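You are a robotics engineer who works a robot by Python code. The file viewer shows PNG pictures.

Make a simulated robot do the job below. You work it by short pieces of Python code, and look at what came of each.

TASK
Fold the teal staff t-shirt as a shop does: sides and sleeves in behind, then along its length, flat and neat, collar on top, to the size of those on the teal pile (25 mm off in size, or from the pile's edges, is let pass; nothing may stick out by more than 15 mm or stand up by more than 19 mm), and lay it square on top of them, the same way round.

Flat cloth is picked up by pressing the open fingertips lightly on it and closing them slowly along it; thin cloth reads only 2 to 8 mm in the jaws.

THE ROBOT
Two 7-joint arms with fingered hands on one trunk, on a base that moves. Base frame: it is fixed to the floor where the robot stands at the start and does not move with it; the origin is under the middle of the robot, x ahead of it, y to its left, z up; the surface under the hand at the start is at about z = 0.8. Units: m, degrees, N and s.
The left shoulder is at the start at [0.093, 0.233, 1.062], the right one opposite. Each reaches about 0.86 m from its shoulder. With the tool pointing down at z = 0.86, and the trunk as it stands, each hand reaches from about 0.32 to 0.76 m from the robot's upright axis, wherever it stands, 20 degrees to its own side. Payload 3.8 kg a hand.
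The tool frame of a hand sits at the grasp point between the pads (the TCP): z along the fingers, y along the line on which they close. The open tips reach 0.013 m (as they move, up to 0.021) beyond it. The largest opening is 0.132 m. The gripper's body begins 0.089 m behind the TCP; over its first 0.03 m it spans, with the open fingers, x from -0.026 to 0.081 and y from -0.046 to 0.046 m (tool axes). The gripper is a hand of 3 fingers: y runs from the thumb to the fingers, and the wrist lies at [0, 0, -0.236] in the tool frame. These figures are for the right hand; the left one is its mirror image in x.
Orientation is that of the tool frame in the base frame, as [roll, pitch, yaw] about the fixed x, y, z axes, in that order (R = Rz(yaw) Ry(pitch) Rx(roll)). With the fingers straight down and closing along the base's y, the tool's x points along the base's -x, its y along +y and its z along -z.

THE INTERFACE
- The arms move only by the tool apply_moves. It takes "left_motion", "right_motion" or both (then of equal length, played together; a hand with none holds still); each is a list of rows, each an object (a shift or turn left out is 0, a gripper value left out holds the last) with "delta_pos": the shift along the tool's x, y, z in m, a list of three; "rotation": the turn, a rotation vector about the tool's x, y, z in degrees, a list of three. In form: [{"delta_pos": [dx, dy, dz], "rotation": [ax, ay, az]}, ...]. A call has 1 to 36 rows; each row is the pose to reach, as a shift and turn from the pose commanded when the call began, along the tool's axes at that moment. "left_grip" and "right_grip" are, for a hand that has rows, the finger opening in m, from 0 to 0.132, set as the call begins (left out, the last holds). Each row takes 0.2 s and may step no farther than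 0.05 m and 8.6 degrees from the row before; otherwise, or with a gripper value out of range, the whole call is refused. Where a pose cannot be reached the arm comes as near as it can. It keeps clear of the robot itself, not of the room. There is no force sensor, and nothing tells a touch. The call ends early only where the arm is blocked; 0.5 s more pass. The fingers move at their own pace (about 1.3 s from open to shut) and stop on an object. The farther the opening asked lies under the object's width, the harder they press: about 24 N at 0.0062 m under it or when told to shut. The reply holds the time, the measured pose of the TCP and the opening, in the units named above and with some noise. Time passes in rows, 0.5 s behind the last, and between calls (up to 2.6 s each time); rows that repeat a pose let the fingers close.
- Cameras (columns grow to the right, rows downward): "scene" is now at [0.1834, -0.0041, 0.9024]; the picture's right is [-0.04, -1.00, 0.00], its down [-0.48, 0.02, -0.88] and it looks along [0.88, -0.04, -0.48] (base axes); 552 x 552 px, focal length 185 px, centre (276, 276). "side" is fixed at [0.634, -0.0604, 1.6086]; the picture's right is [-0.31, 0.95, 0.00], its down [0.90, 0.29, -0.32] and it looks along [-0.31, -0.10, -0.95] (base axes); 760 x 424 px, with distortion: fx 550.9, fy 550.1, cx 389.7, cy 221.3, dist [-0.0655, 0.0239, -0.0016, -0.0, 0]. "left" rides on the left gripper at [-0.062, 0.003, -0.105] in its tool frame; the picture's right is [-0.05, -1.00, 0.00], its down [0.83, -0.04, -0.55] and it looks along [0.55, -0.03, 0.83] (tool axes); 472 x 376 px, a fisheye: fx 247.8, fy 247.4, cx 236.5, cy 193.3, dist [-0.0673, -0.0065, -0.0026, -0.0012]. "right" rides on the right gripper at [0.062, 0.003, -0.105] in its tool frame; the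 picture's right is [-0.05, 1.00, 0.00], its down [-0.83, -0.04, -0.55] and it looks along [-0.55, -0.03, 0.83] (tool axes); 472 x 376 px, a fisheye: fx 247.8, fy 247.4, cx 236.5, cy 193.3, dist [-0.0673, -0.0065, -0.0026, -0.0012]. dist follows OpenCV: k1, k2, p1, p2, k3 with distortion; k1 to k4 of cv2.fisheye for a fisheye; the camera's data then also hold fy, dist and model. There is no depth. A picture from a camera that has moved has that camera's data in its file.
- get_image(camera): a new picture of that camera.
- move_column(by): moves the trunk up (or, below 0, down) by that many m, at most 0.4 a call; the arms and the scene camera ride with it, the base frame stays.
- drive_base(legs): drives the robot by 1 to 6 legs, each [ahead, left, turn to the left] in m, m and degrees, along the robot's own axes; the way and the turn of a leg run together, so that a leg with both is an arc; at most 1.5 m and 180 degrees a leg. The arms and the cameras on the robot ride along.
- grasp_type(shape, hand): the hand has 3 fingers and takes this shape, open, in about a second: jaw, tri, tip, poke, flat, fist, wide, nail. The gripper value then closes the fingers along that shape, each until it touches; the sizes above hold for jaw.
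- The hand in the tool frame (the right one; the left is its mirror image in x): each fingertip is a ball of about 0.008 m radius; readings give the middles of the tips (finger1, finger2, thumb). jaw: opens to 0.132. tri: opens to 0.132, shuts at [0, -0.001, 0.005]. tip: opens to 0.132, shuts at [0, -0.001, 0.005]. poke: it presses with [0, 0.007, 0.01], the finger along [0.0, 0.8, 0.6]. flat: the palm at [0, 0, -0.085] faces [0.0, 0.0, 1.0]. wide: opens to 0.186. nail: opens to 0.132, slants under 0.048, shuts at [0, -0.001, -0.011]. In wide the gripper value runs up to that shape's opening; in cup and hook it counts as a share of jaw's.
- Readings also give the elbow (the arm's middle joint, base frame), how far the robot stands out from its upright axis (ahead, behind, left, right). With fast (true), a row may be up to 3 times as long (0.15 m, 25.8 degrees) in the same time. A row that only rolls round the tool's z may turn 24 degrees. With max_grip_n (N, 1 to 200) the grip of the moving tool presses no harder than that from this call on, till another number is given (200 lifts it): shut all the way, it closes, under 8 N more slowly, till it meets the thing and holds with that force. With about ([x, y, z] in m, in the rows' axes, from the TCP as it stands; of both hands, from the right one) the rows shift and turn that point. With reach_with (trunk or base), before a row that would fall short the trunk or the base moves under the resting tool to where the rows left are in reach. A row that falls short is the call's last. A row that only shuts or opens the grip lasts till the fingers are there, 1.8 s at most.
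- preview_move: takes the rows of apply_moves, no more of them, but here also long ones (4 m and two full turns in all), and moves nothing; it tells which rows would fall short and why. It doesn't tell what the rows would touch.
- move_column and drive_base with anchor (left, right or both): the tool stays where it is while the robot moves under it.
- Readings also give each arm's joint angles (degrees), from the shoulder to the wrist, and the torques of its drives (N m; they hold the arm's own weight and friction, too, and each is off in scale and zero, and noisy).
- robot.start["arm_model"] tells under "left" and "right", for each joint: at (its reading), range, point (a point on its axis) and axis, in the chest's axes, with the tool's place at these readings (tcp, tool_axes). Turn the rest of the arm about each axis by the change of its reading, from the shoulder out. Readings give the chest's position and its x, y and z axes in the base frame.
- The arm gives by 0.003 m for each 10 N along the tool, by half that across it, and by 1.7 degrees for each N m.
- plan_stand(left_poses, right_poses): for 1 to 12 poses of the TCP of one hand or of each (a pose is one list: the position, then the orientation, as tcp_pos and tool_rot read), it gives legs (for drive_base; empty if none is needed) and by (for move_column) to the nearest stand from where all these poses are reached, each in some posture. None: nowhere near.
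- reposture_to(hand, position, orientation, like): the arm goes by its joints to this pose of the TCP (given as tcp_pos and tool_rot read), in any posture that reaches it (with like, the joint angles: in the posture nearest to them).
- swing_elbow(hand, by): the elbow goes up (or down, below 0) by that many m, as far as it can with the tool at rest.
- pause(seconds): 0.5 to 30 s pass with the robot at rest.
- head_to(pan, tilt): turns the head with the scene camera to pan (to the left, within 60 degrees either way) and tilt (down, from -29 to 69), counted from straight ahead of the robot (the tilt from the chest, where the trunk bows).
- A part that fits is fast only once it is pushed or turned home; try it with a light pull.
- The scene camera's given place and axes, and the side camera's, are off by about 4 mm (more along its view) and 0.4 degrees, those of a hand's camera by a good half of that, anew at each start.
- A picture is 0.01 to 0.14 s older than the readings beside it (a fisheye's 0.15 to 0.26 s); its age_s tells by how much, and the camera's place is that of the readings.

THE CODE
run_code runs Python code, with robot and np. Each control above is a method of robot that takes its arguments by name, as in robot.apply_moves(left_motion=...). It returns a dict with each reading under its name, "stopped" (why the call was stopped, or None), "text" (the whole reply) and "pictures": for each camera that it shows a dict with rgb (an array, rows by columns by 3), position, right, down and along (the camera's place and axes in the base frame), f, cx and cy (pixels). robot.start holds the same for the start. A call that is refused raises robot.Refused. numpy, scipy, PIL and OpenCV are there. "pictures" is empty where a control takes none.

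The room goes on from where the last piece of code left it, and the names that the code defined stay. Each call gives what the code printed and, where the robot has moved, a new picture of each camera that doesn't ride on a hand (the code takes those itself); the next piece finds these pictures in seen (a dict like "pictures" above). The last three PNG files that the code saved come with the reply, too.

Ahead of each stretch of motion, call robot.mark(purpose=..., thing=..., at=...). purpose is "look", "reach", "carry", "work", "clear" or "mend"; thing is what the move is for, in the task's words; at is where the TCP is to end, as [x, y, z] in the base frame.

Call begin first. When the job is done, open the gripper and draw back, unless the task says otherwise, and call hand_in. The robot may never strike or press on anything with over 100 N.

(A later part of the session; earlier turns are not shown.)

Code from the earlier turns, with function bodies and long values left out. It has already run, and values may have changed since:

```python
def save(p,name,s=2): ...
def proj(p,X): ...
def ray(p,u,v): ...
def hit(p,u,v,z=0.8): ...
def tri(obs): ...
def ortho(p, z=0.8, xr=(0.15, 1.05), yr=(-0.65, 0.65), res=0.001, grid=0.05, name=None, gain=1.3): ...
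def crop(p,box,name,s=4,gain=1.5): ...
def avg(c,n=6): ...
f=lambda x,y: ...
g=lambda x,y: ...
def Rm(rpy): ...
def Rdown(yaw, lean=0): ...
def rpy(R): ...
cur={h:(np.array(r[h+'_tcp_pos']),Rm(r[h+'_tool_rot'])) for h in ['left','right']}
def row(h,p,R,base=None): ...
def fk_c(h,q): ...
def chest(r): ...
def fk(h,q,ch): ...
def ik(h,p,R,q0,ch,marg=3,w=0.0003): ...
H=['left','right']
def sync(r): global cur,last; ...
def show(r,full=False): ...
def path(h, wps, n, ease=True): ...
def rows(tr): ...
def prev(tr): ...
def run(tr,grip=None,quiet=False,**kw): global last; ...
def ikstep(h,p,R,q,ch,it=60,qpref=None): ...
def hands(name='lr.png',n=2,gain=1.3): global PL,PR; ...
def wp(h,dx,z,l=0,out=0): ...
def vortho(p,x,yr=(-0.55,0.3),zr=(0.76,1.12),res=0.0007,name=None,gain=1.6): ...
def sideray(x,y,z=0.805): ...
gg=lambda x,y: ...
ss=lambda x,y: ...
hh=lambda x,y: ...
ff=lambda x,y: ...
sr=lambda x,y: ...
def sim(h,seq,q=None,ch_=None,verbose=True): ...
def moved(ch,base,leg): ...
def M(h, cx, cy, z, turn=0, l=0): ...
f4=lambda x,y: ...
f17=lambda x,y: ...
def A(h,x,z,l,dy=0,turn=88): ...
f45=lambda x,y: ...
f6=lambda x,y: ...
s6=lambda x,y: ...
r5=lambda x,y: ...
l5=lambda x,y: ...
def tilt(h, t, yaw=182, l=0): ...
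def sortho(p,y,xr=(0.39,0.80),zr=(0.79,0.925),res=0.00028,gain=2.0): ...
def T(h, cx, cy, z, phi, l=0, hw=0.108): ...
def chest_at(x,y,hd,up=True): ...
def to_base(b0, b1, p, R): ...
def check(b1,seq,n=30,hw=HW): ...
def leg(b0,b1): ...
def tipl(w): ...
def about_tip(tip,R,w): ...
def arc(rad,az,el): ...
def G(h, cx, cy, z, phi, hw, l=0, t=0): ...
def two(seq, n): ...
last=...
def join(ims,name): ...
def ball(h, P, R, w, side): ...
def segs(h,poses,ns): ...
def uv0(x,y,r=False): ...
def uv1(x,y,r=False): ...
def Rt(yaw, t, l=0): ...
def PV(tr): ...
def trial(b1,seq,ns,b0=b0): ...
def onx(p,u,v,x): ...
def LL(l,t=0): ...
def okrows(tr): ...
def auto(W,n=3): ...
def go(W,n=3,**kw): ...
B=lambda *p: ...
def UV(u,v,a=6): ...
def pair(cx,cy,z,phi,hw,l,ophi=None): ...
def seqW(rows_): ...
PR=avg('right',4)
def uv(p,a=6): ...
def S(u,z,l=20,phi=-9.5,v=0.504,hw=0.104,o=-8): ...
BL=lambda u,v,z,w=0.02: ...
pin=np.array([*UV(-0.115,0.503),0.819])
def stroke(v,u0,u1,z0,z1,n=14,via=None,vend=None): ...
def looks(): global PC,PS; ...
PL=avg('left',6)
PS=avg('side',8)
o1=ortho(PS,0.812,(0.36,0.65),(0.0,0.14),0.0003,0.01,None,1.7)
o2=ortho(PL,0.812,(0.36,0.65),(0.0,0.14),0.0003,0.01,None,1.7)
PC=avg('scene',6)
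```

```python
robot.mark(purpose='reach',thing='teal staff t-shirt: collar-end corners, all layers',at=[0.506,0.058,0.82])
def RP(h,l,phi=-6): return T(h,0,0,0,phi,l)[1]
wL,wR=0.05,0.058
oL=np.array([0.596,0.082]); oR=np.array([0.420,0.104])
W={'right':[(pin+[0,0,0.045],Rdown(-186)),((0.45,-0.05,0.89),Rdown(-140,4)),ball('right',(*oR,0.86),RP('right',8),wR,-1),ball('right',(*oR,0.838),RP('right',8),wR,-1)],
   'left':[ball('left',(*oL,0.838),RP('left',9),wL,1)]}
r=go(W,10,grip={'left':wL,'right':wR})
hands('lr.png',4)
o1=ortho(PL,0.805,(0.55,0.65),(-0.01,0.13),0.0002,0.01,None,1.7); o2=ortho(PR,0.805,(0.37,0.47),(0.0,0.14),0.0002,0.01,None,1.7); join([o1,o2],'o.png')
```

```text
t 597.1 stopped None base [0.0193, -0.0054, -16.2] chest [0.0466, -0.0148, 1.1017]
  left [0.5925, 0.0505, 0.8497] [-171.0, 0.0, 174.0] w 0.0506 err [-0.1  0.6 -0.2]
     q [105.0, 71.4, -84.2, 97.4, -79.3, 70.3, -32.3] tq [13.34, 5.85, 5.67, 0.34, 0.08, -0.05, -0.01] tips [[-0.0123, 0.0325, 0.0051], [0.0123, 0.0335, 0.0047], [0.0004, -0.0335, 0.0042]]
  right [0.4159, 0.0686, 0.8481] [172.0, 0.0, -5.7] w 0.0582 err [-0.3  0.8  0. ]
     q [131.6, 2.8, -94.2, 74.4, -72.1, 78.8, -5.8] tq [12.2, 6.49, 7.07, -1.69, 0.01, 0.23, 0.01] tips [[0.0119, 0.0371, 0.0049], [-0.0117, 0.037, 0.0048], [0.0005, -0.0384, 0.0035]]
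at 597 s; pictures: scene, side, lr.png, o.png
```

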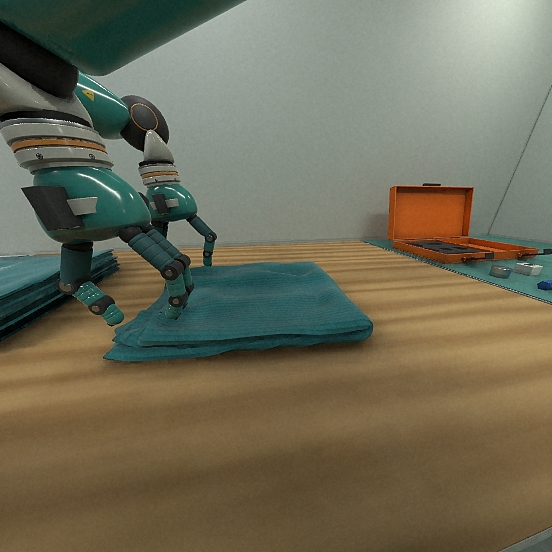

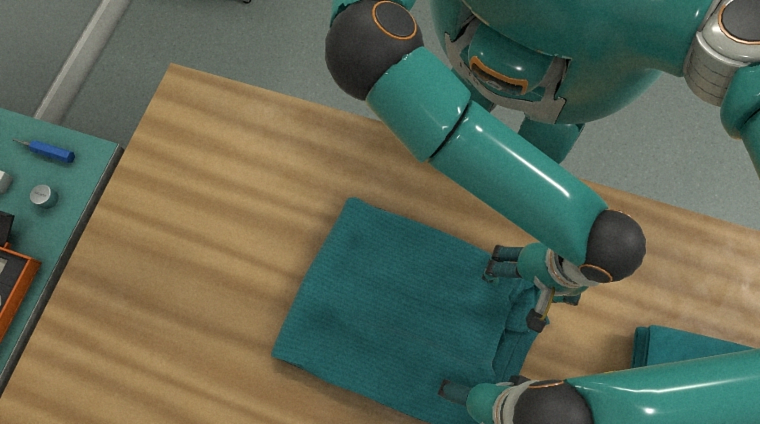

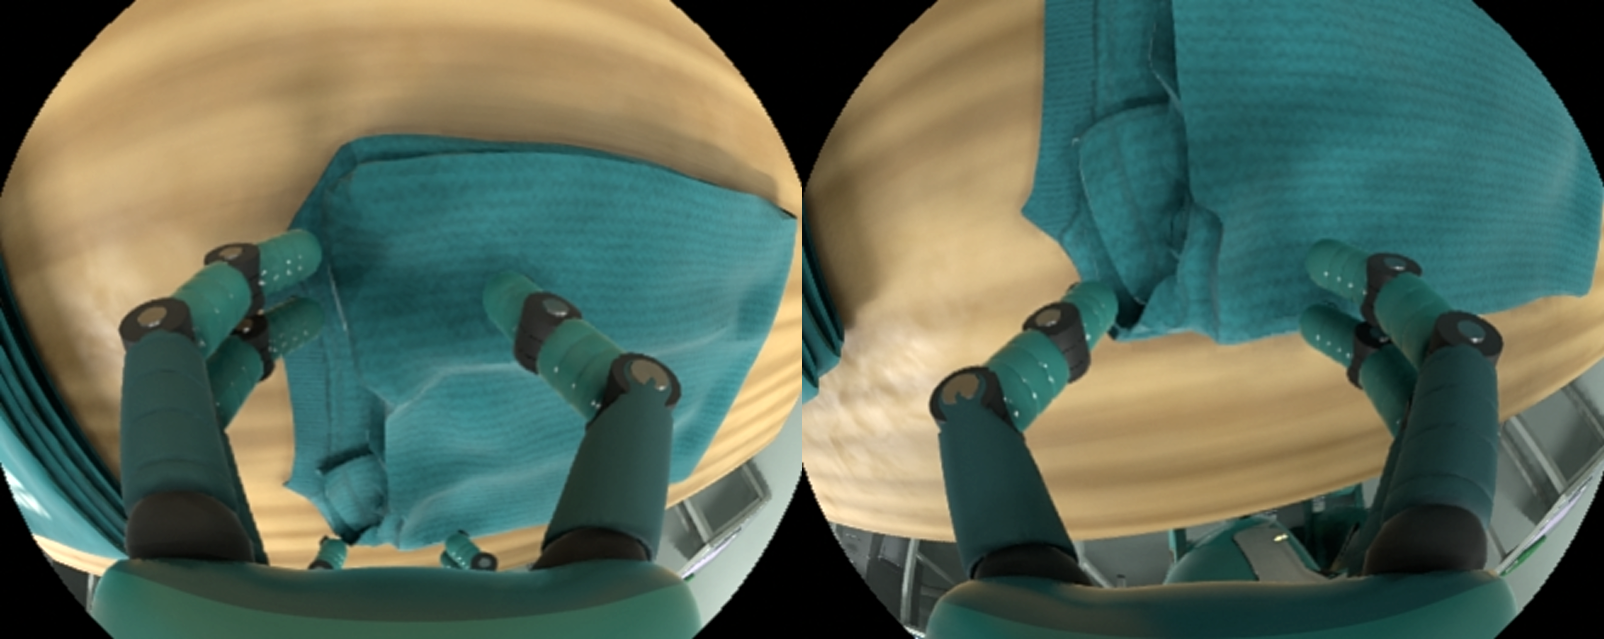

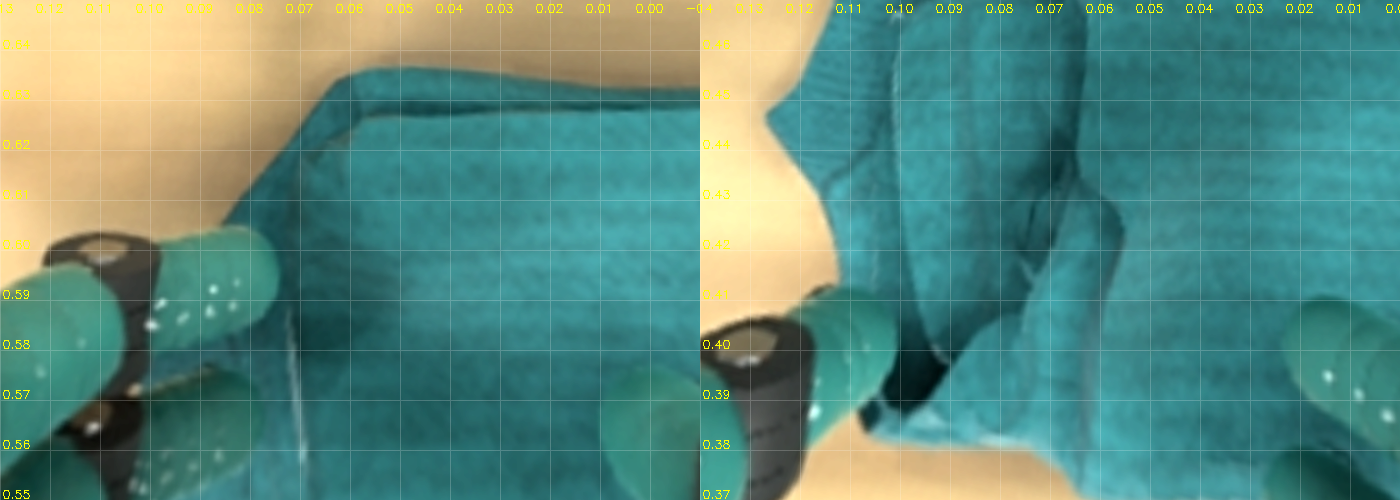

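```python
oR=np.array([0.4235,0.107])
W={'right':[ball('right',(*oR,0.822),RP('right',8),wR,-1),ball('right',(*oR,0.8083),RP('right',8),wR,-1)],
   'left':[ball('left',(*oL,0.822),RP('left',9),wL,1),ball('left',(*oL,0.8083),RP('left',9),wL,1)]}
r=go(W,5)
hands('lr.png',3,1.6); PC=avg('scene',4); crop(PC,(85,245,245,370),'b.png',7,1.6)
```

```text
t 598.4 stopped None base [0.0194, -0.0054, -16.2] chest [0.0463, -0.0148, 1.1018]
  left [0.5928, 0.051, 0.8219] [-171.0, 0.0, 174.1] w 0.0507 err [0.2 1.1 1.7]
     q [102.2, 70.1, -85.0, 96.6, -81.4, 67.6, -32.4] tq [13.18, 4.95, 4.4, 0.22, -0.01, 0.01, -0.09] tips [[-0.0123, 0.0325, 0.0051], [0.0123, 0.0335, 0.0047], [0.0004, -0.0335, 0.0042]]
  right [0.4195, 0.0717, 0.8198] [172.0, 0.0, -5.8] w 0.0581 err [-0.2  0.9  1.4]
     q [128.9, 0.5, -96.1, 71.8, -73.8, 77.0, -6.4] tq [11.2, 5.4, 5.92, -1.22, -0.07, 0.14, 0.02] tips [[0.0119, 0.0371, 0.0049], [-0.0117, 0.037, 0.0048], [0.0005, -0.0384, 0.0035]]
at 598 s; pictures: scene, side, lr.png, b.png
```

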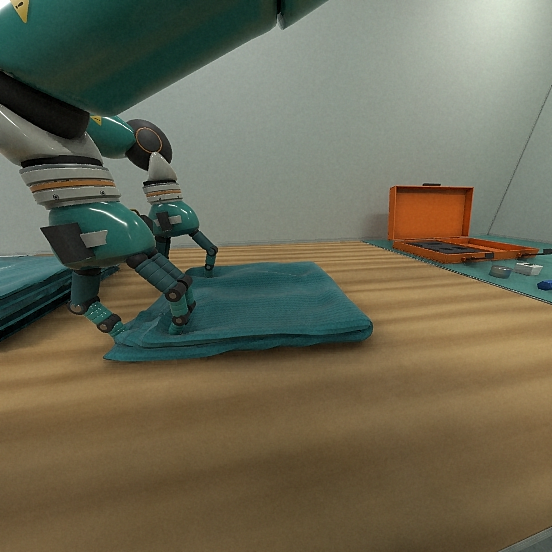

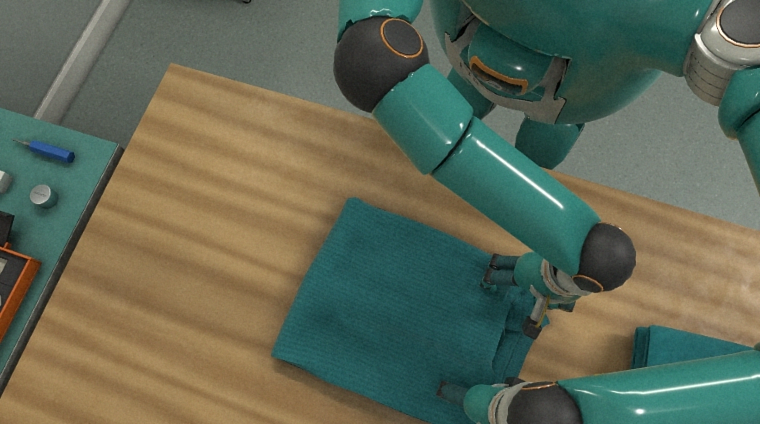

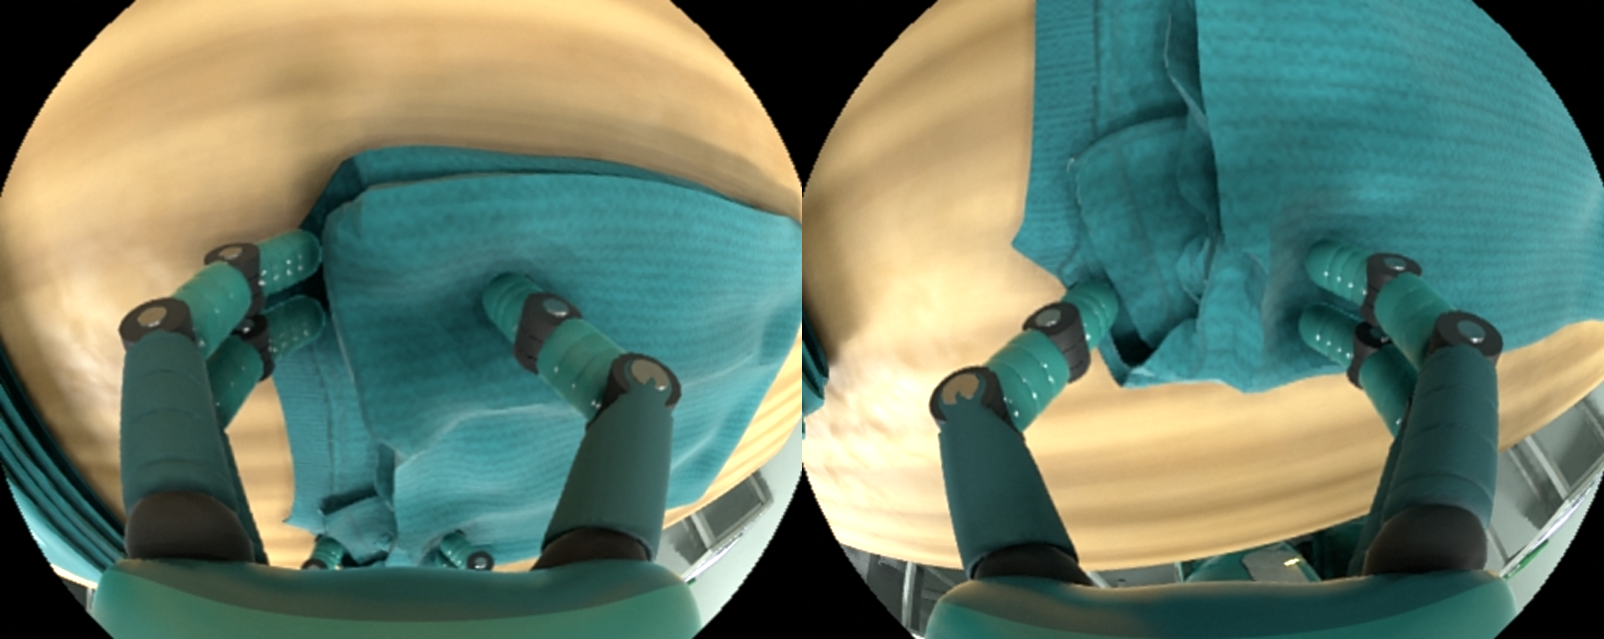

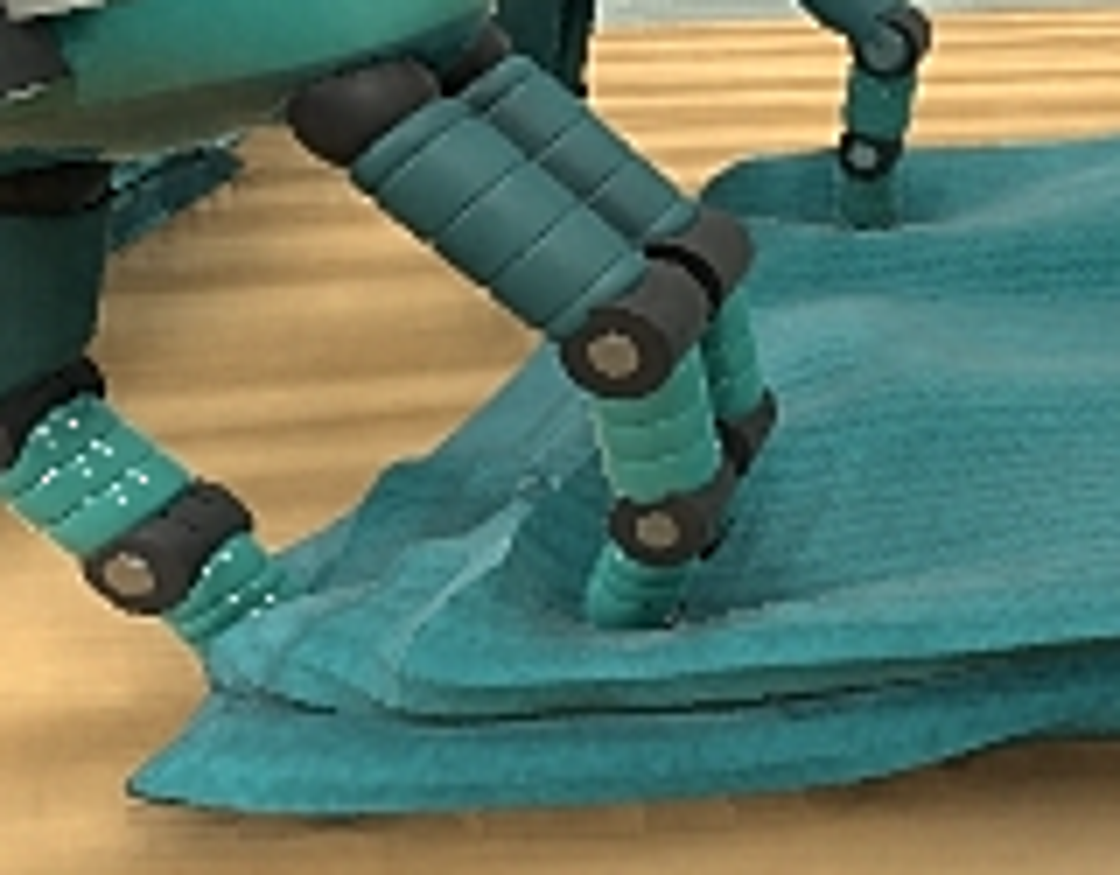

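```python
robot.mark(purpose='work',thing='teal staff t-shirt: pinch all layers at the collar end',at=[0.504,0.04,0.82])
eu=np.array([np.sin(np.radians(6)),np.cos(np.radians(6))])
def pin_pose(h,w,z,l):
    w0={'left':wL,'right':wR}[h]; o={'left':oL,'right':oR}[h]-eu*(w0-w)
    return ball(h,(*o,z),RP(h,l),w,1 if h=='left' else -1)
w1={'left':0.026,'right':0.030}
tr={h:path(h,[pin_pose(h,w1[h],0.8083,10)],3,ease=False) for h in H}
r=run(tr,grip=w1,max_grip_n=9)
hands('lr.png',3,1.6); PC=avg('scene',4); crop(PC,(85,245,245,370),'b.png',7,1.6)
```

```text
t 599.5 stopped None base [0.0194, -0.0054, -16.2] chest [0.0465, -0.015, 1.1017]
  left [0.5907, 0.0382, 0.8199] [-170.0, -0.2, 174.1] w 0.0273 err [-0.7  0.3  1.2]
     q [102.0, 68.8, -84.6, 96.3, -81.3, 67.0, -31.6] tq [12.93, 6.26, 5.02, 0.45, -0.04, 0.0, -0.1] tips [[-0.0119, 0.018, 0.0036], [0.0122, 0.0187, 0.0039], [0.0, -0.0188, 0.0019]]
  right [0.4177, 0.0576, 0.8172] [170.3, 0.2, -5.7] w 0.0314 err [-0.5  0.6 -0. ]
     q [128.9, 1.6, -96.9, 73.4, -73.9, 77.9, -6.1] tq [11.98, 5.61, 6.46, -1.53, 0.17, 0.23, -0.06] tips [[0.0126, 0.0206, 0.0033], [-0.0118, 0.0208, 0.0045], [0.0005, -0.0191, 0.0016]]
at 600 s; pictures: scene, side, lr.png, b.png
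```

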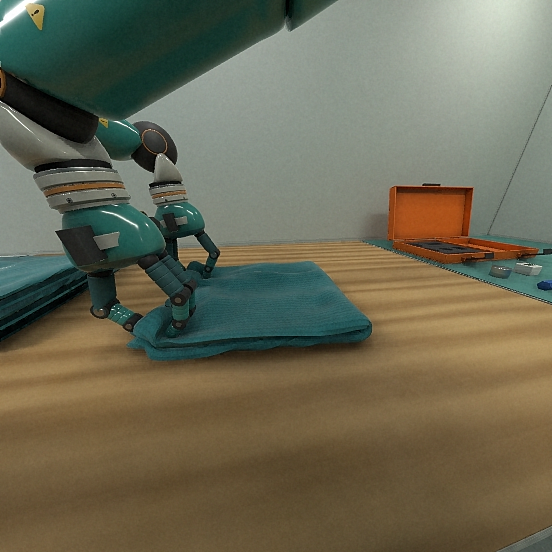

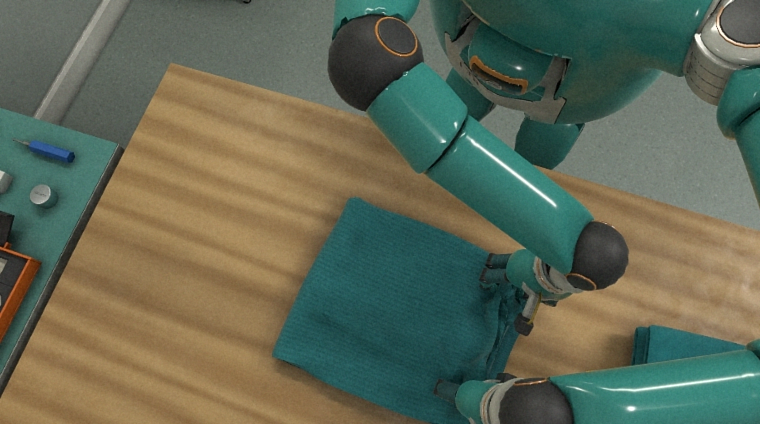

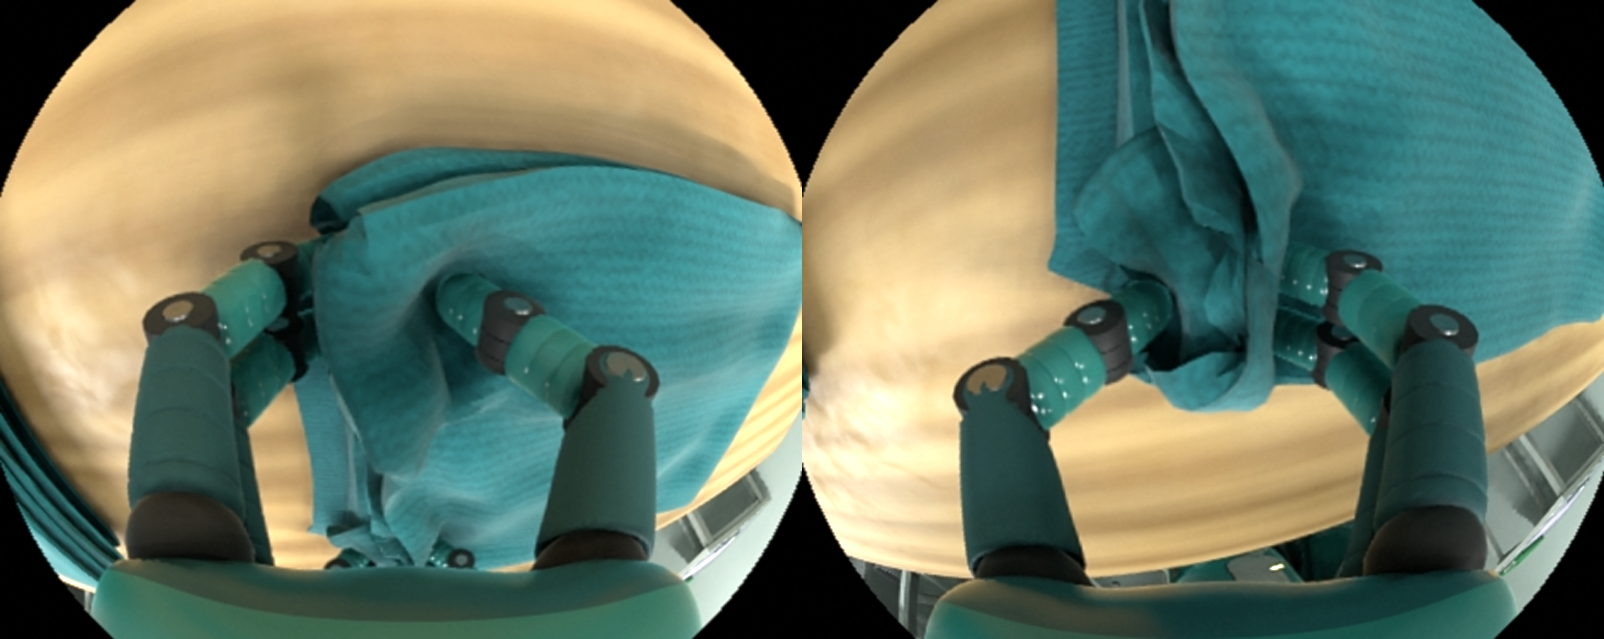

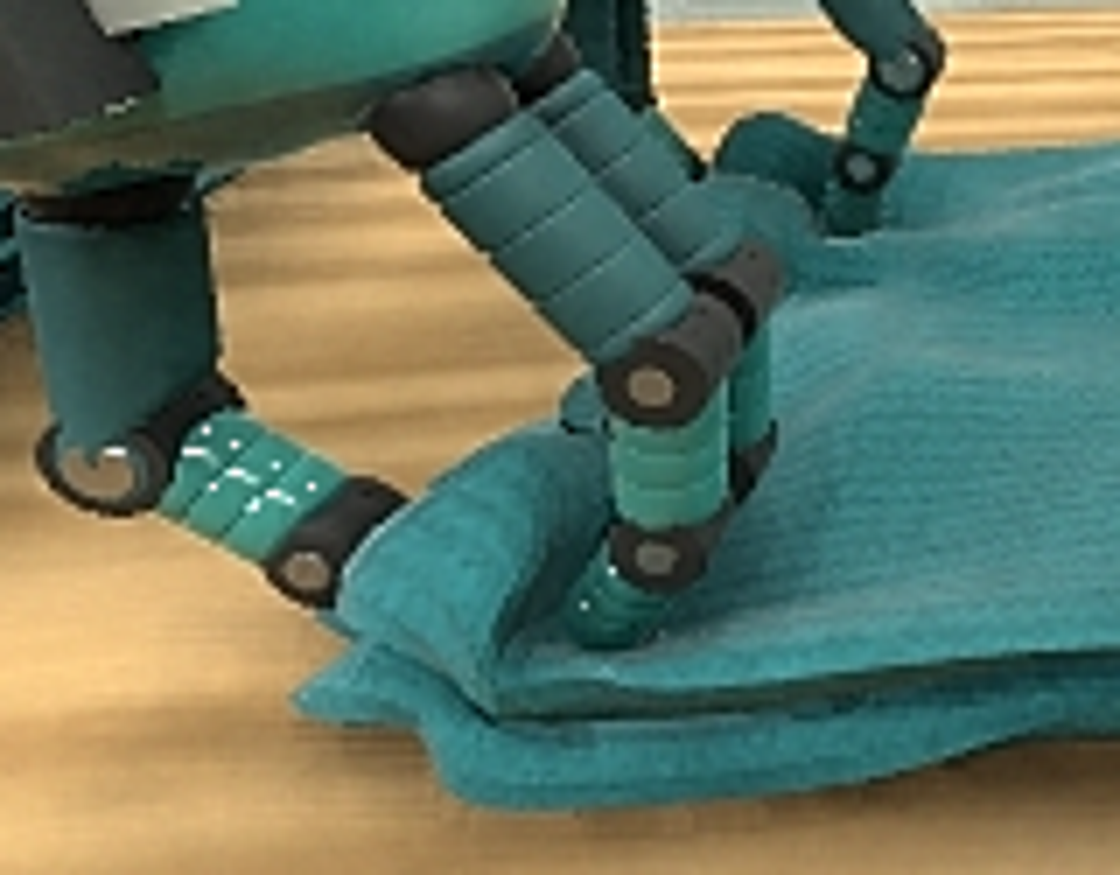

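```python
tr={'left':path('left',[pin_pose('left',0.008,0.8082,14)],3,ease=False),'right':path('right',[pin_pose('right',0.008,0.8074,14)],3,ease=False)}
for h in H: tr[h]=tr[h]+[tr[h][-1]]*2
r=run(tr,grip=0.0,max_grip_n=10)
hands('lr.png',3,1.6); PC=avg('scene',4); crop(PC,(85,245,245,370),'b.png',7,1.6)
```

```text
t 601.8 stopped None base [0.0194, -0.0054, -16.2] chest [0.0461, -0.0146, 1.1018]
  left [0.5905, 0.0309, 0.8198] [-166.1, 0.1, 174.1] w 0.0138 err [0.  1.5 2. ]
     q [100.2, 69.7, -83.1, 96.5, -79.8, 63.8, -33.3] tq [11.67, 5.5, 4.36, 0.55, 0.07, -0.08, -0.08] tips [[-0.0117, 0.0118, 0.0041], [0.0116, 0.013, 0.0037], [0.0001, -0.0131, 0.0027]]
  right [0.4173, 0.0484, 0.8174] [166.1, -0.1, -5.8] w 0.0184 err [0.2 2.  2.2]
     q [129.5, -0.1, -98.1, 71.4, -73.2, 81.1, -6.6] tq [10.95, 5.63, 5.02, -1.19, 0.14, 0.42, -0.03] tips [[0.0122, 0.0147, 0.0042], [-0.0124, 0.0141, 0.004], [0.0002, -0.0147, 0.0014]]
at 602 s; pictures: scene, side, lr.png, b.png
```

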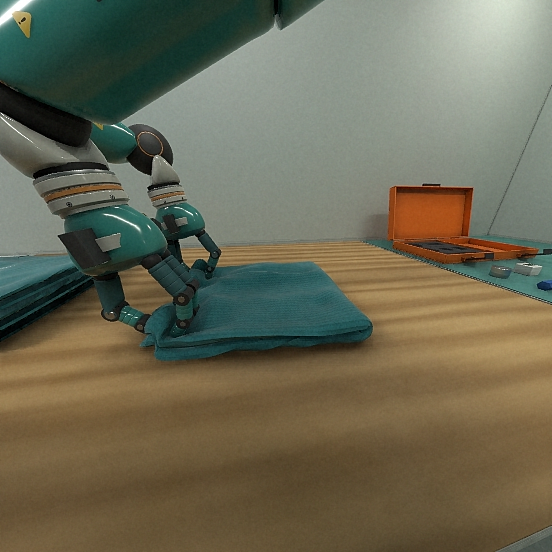

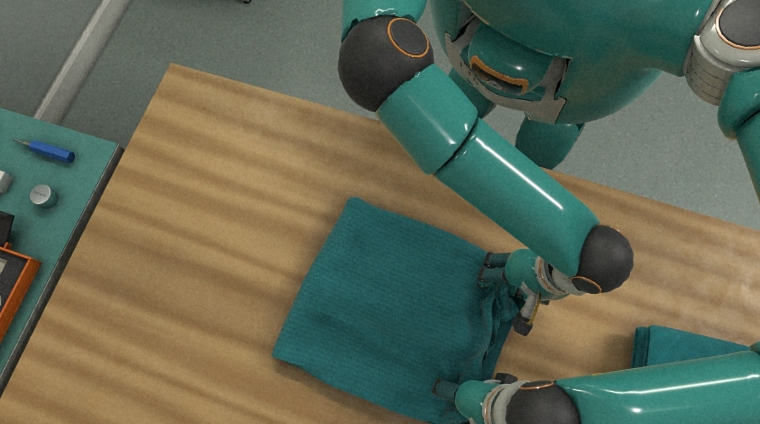

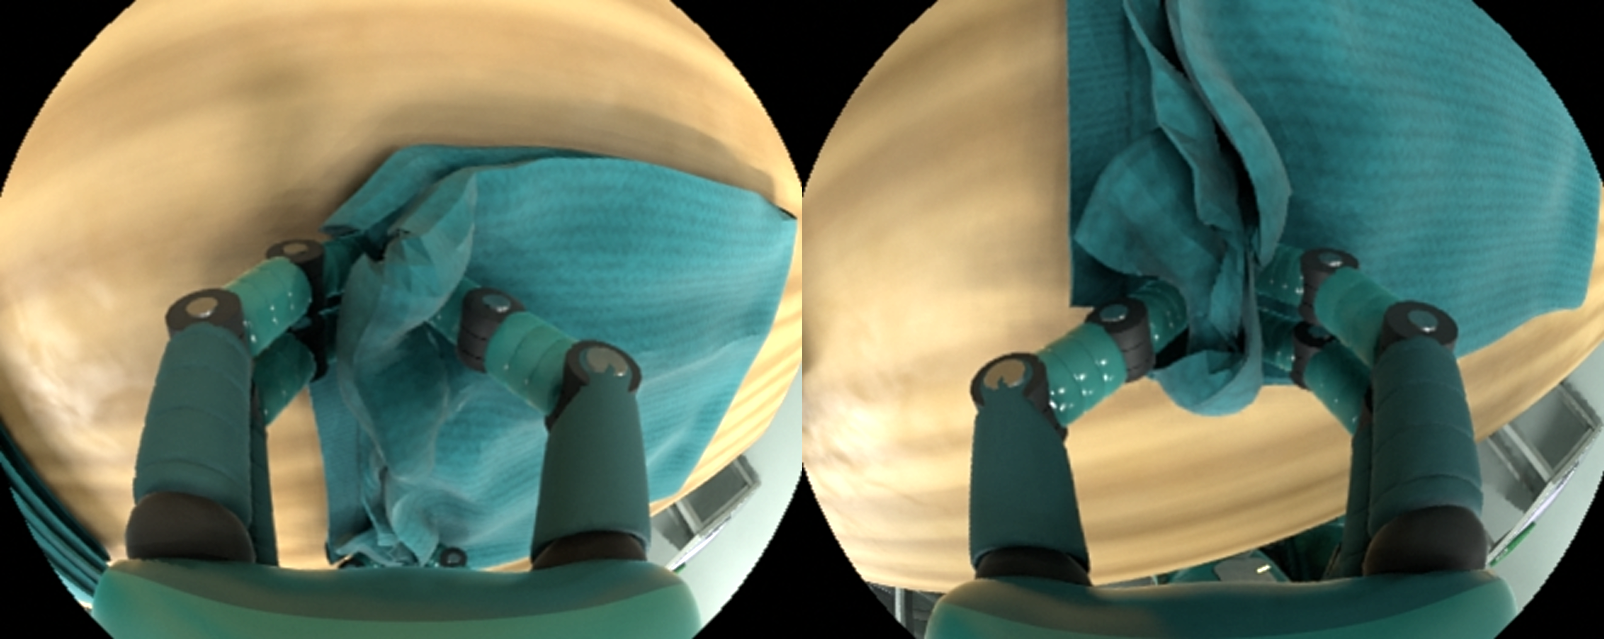

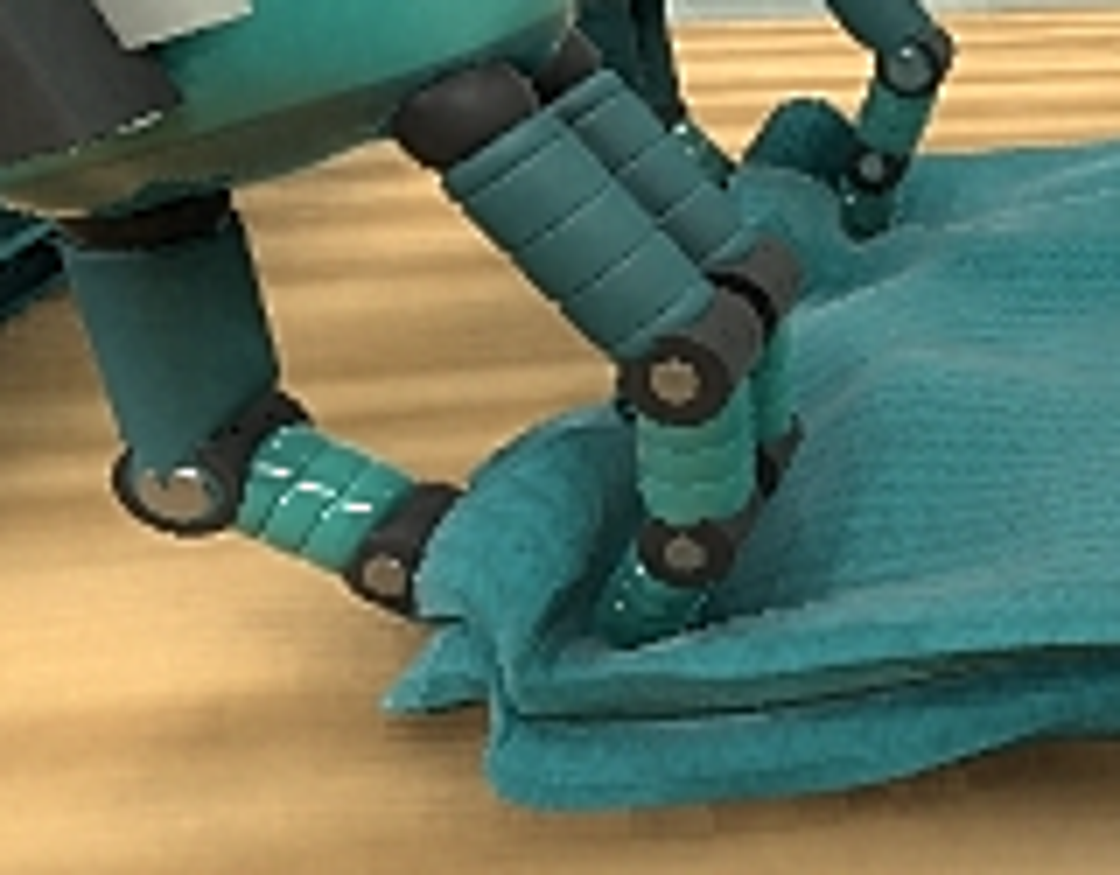

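```python
robot.mark(purpose='carry',thing='folded teal staff t-shirt to the teal pile',at=[0.70,0.396,0.885])
c={h:cur[h][0].copy() for h in H}
tr={h:segs(h,[(c[h]+[0,0,0.004],RP(h,14)),(c[h]+[0,0,0.007],RP(h,14)),(c[h]+[0,-0.003,0.025],RP(h,11)),(c[h]+[-0.001,-0.012,0.058],RP(h,6))],[1,1,2,3]) for h in H}
r=run(tr)
hands('lr.png',3,1.6); PC=avg('scene',4); crop(PC,(85,205,385,370),'b.png',4.2,1.6)
```

```text
t 603.9 stopped None base [0.0194, -0.0054, -16.2] chest [0.0466, -0.0142, 1.1031]
  left [0.5891, 0.0187, 0.8759] [-174.1, 0.0, 174.0] w 0.0124 err [-0.4  1.3  0.1]
     q [109.3, 65.9, -84.2, 95.2, -79.5, 75.7, -27.7] tq [15.12, 5.56, 5.76, -0.27, -0.03, 0.04, -0.1] tips [[-0.0117, 0.0118, 0.0041], [0.0121, 0.0126, 0.0045], [0.0, -0.0114, 0.0032]]
  right [0.4163, 0.0357, 0.8731] [173.9, 0.2, -5.8] w 0.0153 err [ 0.2  1.3 -0.1]
     q [131.9, 11.3, -92.8, 83.4, -72.2, 77.9, -5.0] tq [12.53, 6.52, 7.63, -1.17, 0.0, 0.13, 0.03] tips [[0.0124, 0.0137, 0.0043], [-0.0124, 0.0141, 0.004], [-0.0001, -0.0131, 0.0028]]
at 604 s; pictures: scene, side, lr.png, b.png
```

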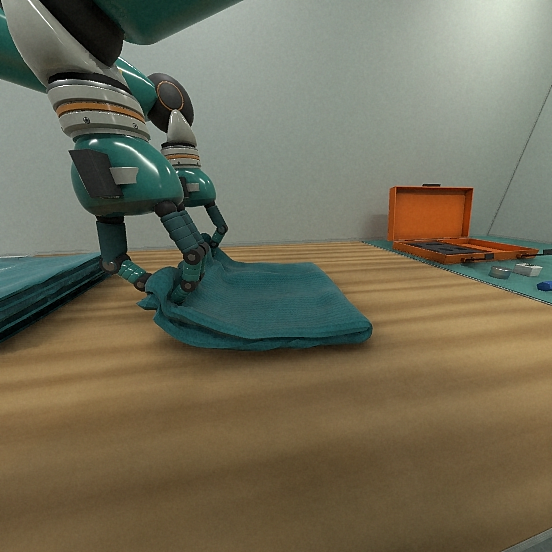

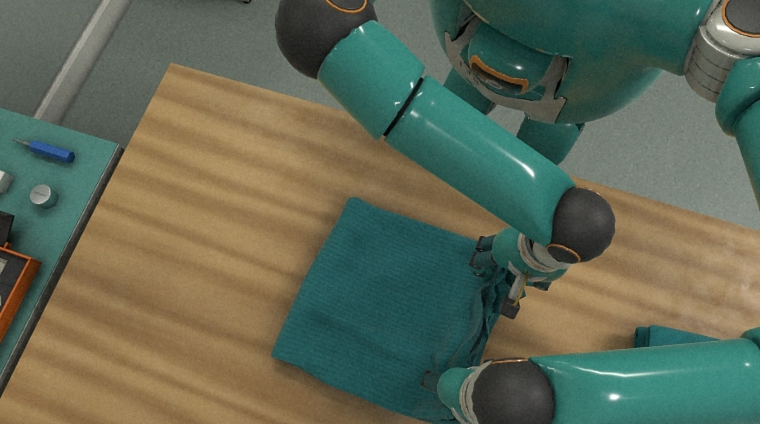

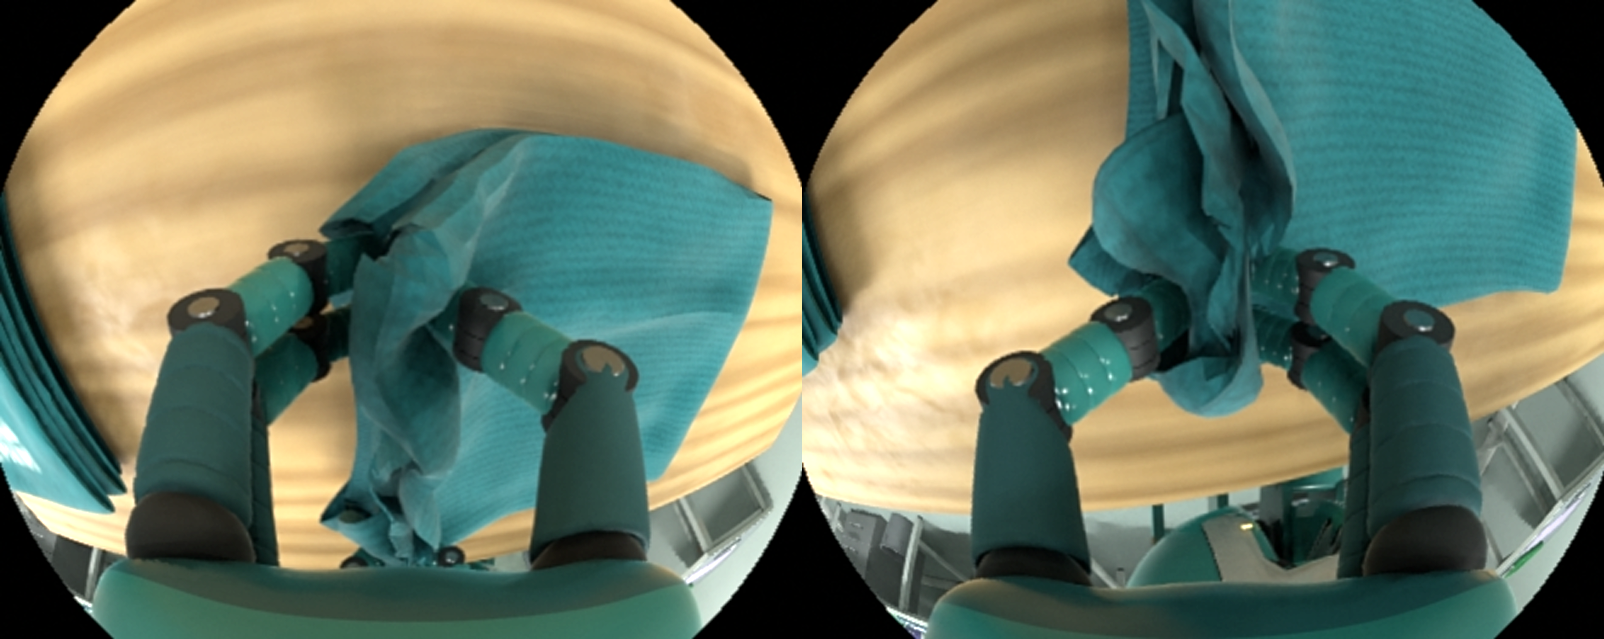

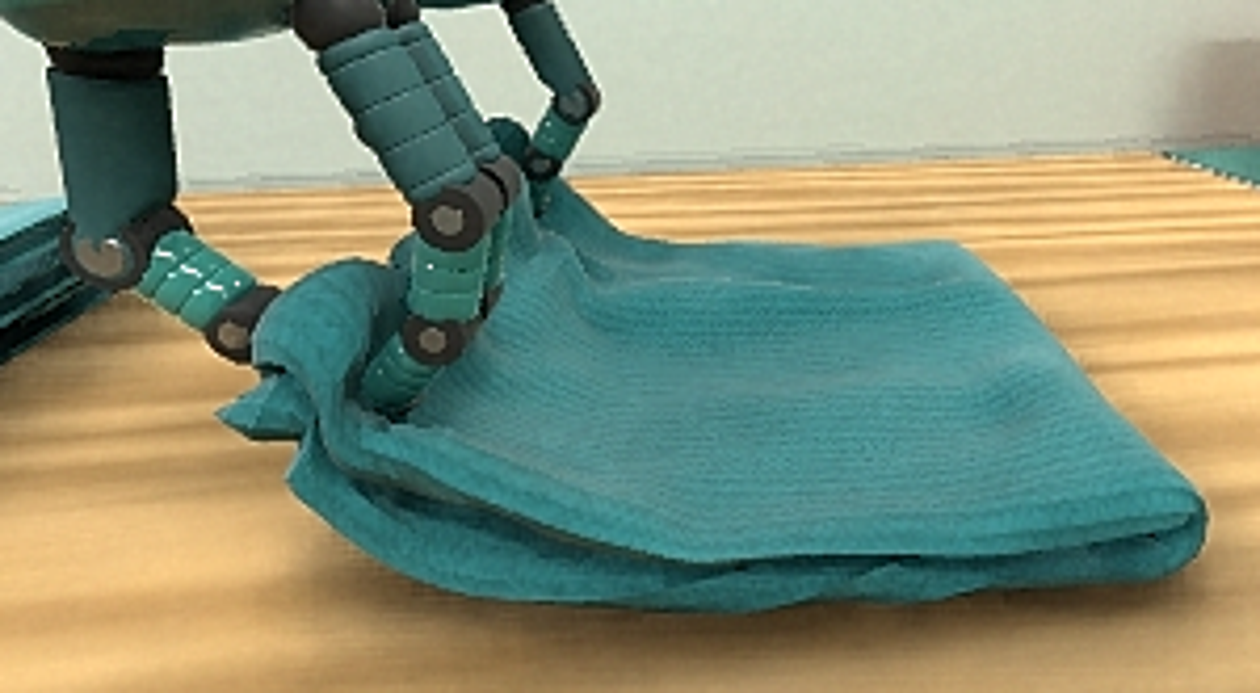

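```python
b0=(0.0194,-0.0054,-16.2)
print(last['text'])
hw=0.0865
for lend in (35,25,15):
    rows_=[(0.497,-0.03,0.97,-5.6,0.087,0),(0.488,-0.10,1.085,-5,0.087,0),(0.478,-0.13,1.165,10,hw,5),(0.45,-0.13,1.175,45,hw,lend*0.6),(0.41,-0.118,1.175,75.8,0.085,lend)]
    W=seqW(rows_); tr=auto(W,18); print(lend,len(tr['left']),PV(tr))
def trial2(b1,rows_,ns):
    W=seqW(rows_); tr={h:segs(h,[to_base(b0,b1,*p) for p in W[h]],ns) for h in H}; return PV(tr)
for b1 in [(0.045,0.385,2),(0.03,0.385,2)]:
  for l0,l1 in [(35,-20),(25,-20),(15,-15),(15,-10),(25,0)]:
    print(b1,l0,l1,trial2(b1,[(0.435,0.381,1.175,92,0.085,l0),(0.435,0.381,1.12,92,0.085,l0),(0.54,0.385,1.03,92,0.085,l0*0.3),(0.61,0.387,0.96,92,0.085,l1*0.5),(0.665,0.39,0.888,92,0.085,l1)],[20,2,4,4,4]))
```

```text
time: 603.9
left_tcp_pos: [0.5891, 0.0187, 0.8759]
left_tool_rot: [-174.1, 0.0, 174.0]
left_grip_width: 0.0124
left_shape: jaw
left_fingertips: [[-0.0117, 0.0118, 0.0041], [0.0121, 0.0126, 0.0045], [0.0, -0.0114, 0.0032]]
left_joint angles: [109.3, 65.9, -84.2, 95.2, -79.5, 75.7, -27.7]
left_joint torques: [15.12, 5.56, 5.76, -0.27, -0.03, 0.04, -0.1]
left_elbow: [0.458, 0.3068, 1.154]
right_tcp_pos: [0.4163, 0.0357, 0.8731]
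right_tool_rot: [173.9, 0.2, -5.8]
right_grip_width: 0.0153
right_shape: jaw
right_fingertips: [[0.0124, 0.0137, 0.0043], [-0.0124, 0.0141, 0.004], [-0.0001, -0.0131, 0.0028]]
right_joint angles: [131.9, 11.3, -92.8, 83.4, -72.2, 77.9, -5.0]
right_joint torques: [12.53, 6.52, 7.63, -1.17, 0.0, 0.13, 0.03]
right_elbow: [0.338, -0.2153, 1.192]
left joints allow a turn about the tool's z of: [140.0, -200.0]
right joints allow a turn about the tool's z of: [210.0, -170.0]
trunk travel left (down, up): [-0.402, 0.079]
robot x, y, heading: [0.0194, -0.0054, -16.2]
stands out: [0.63, 0.28, 0.5, 0.31]
chest position: [0.0466, -0.0142, 1.1031]
chest axes: [[0.8802, -0.2567, -0.3992], [0.2799, 0.96, -0.0002], [0.3833, -0.1115, 0.9169]]
head pan, tilt: [5.0, 22.0]
35 35 OK
25 35 OK
15 35 OK
(0.045, 0.385, 2) 35 -20 left hand would fall short: row 34 (row 34: the arm is stretched; short by 0.023 m and 3.0 degrees; no clear posture reaches the last pose from here; it does with the base 0.1 m ahead and 0.0 to the left; it does with the tool turned by [-8.0, -29.0, 0.0] degrees about the base axes; with reach_with the robot looks for a place from which the rows are in reach) | right hand would fall short: row 34
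(0.045, 0.385, 2) 25 -20 left hand would fall short: row 34 (row 34: the arm is stretched; short by 0.023 m and 3.0 degrees; no clear posture reaches the last pose from here; it does with the base 0.1 m ahead and 0.0 to the left; it does with the tool turned by [-8.0, -29.0, 0.0] degrees about the base axes; with reach_with the robot looks for a place from which the rows are in reach) | right hand would fall short: row 34
(0.045, 0.385, 2) 15 -15 left hand would fall short: row 34 (row 34: the arm is stretched; short by 0.006 m and 0.0 degrees; the last pose is in reach with the trunk moved by -0.1 m; with reach_with the robot looks for a place from which the rows are in reach)
(0.045, 0.385, 2) 15 -10 OK
(0.045, 0.385, 2) 25 0 OK
(0.03, 0.385, 2) 35 -20 left hand would fall short: row 33, 34 (row 33: the arm is stretched; short by 0.017 m and 2.0 degrees; no clear posture reaches the last pose from here; it does with the base 0.1 m ahead and 0.0 to the left; it does with the tool turned by [-8.0, -29.0, 0.0] degrees about the base axes; with reach_with the robot looks for a place from which the rows are in reach) | right hand would fall short: ro
(0.03, 0.385, 2) 25 -20 left hand would fall short: row 33, 34 (row 33: the arm is stretched; short by 0.016 m and 2.0 degrees; no clear posture reaches the last pose from here; it does with the base 0.1 m ahead and 0.0 to the left; it does with the tool turned by [-8.0, -29.0, 0.0] degrees about the base axes; with reach_with the robot looks for a place from which the rows are in reach) | right hand would fall short: ro
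(0.03, 0.385, 2) 15 -15 left hand would fall short: row 34 (row 34: the arm is stretched; short by 0.023 m and 2.0 degrees; no clear posture reaches the last pose from here; it does with the base 0.1 m ahead and 0.0 to the left; it does with the tool turned by [-8.0, -29.0, 0.0] degrees about the base axes; with reach_with the robot looks for a place from which the rows are in reach) | right hand would fall short: row 34
(0.03, 0.385, 2) 15 -10 OK
(0.03, 0.385, 2) 25 0 OK
at 604 s; pictures: scene, side
```

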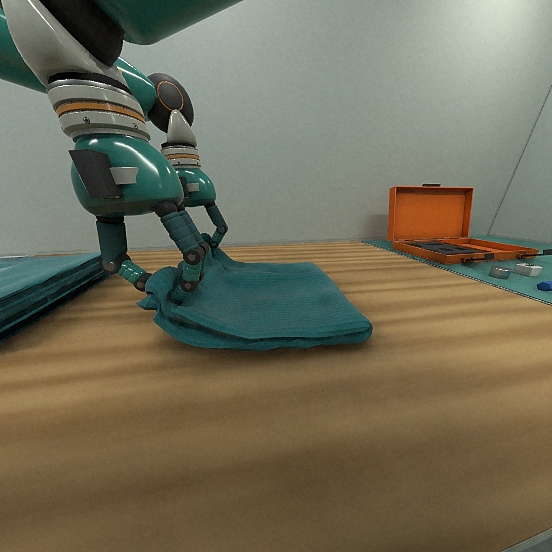

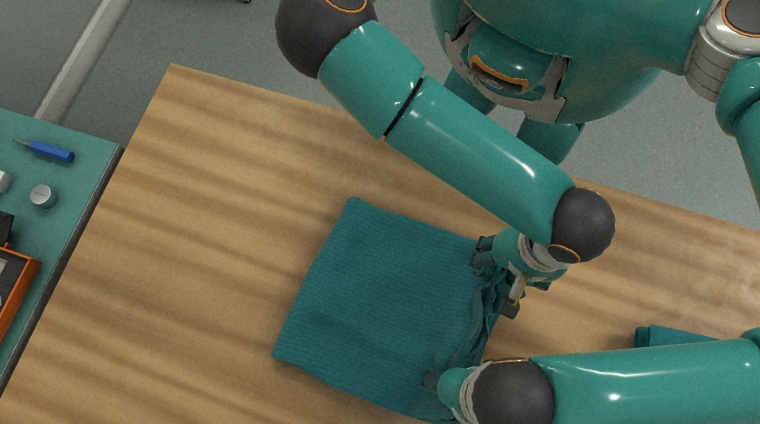

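```python
r=go(seqW([(0.497,-0.035,0.97,-5.6,0.087,2),(0.488,-0.11,1.07,-5.6,0.087,0),(0.482,-0.13,1.125,-3,0.087,0)]),14)
hands('lr.png',2,1.5); PC=avg('scene',4); crop(PC,(180,0,460,360),'b.png',3,1.6)
```

```text
t 607.4 stopped None base [0.0193, -0.0054, -16.2] chest [0.0464, -0.0145, 1.1035]
  left [0.5691, -0.1345, 1.126] [-180.0, -0.1, 177.2] w 0.0122 err [0.2 0.1 0.1]
     q [137.6, 34.9, -79.1, 52.0, -69.5, 107.2, -26.4] tq [17.52, 6.24, 3.46, -0.86, -0.13, 0.03, -0.02] tips [[-0.0117, 0.0118, 0.0041], [0.0121, 0.0126, 0.0045], [0.0, -0.0114, 0.0032]]
  right [0.3956, -0.1254, 1.1244] [179.9, 0.0, -3.0] w 0.0149 err [0.5 0.  0.3]
     q [144.4, 48.1, -78.1, 96.1, -55.1, 97.3, -21.0] tq [11.98, 3.92, 7.34, -2.21, 0.1, 0.19, -0.02] tips [[0.0124, 0.0137, 0.0043], [-0.0118, 0.0128, 0.0034], [-0.0001, -0.0131, 0.0028]]
at 608 s; pictures: scene, side, lr.png, b.png
```

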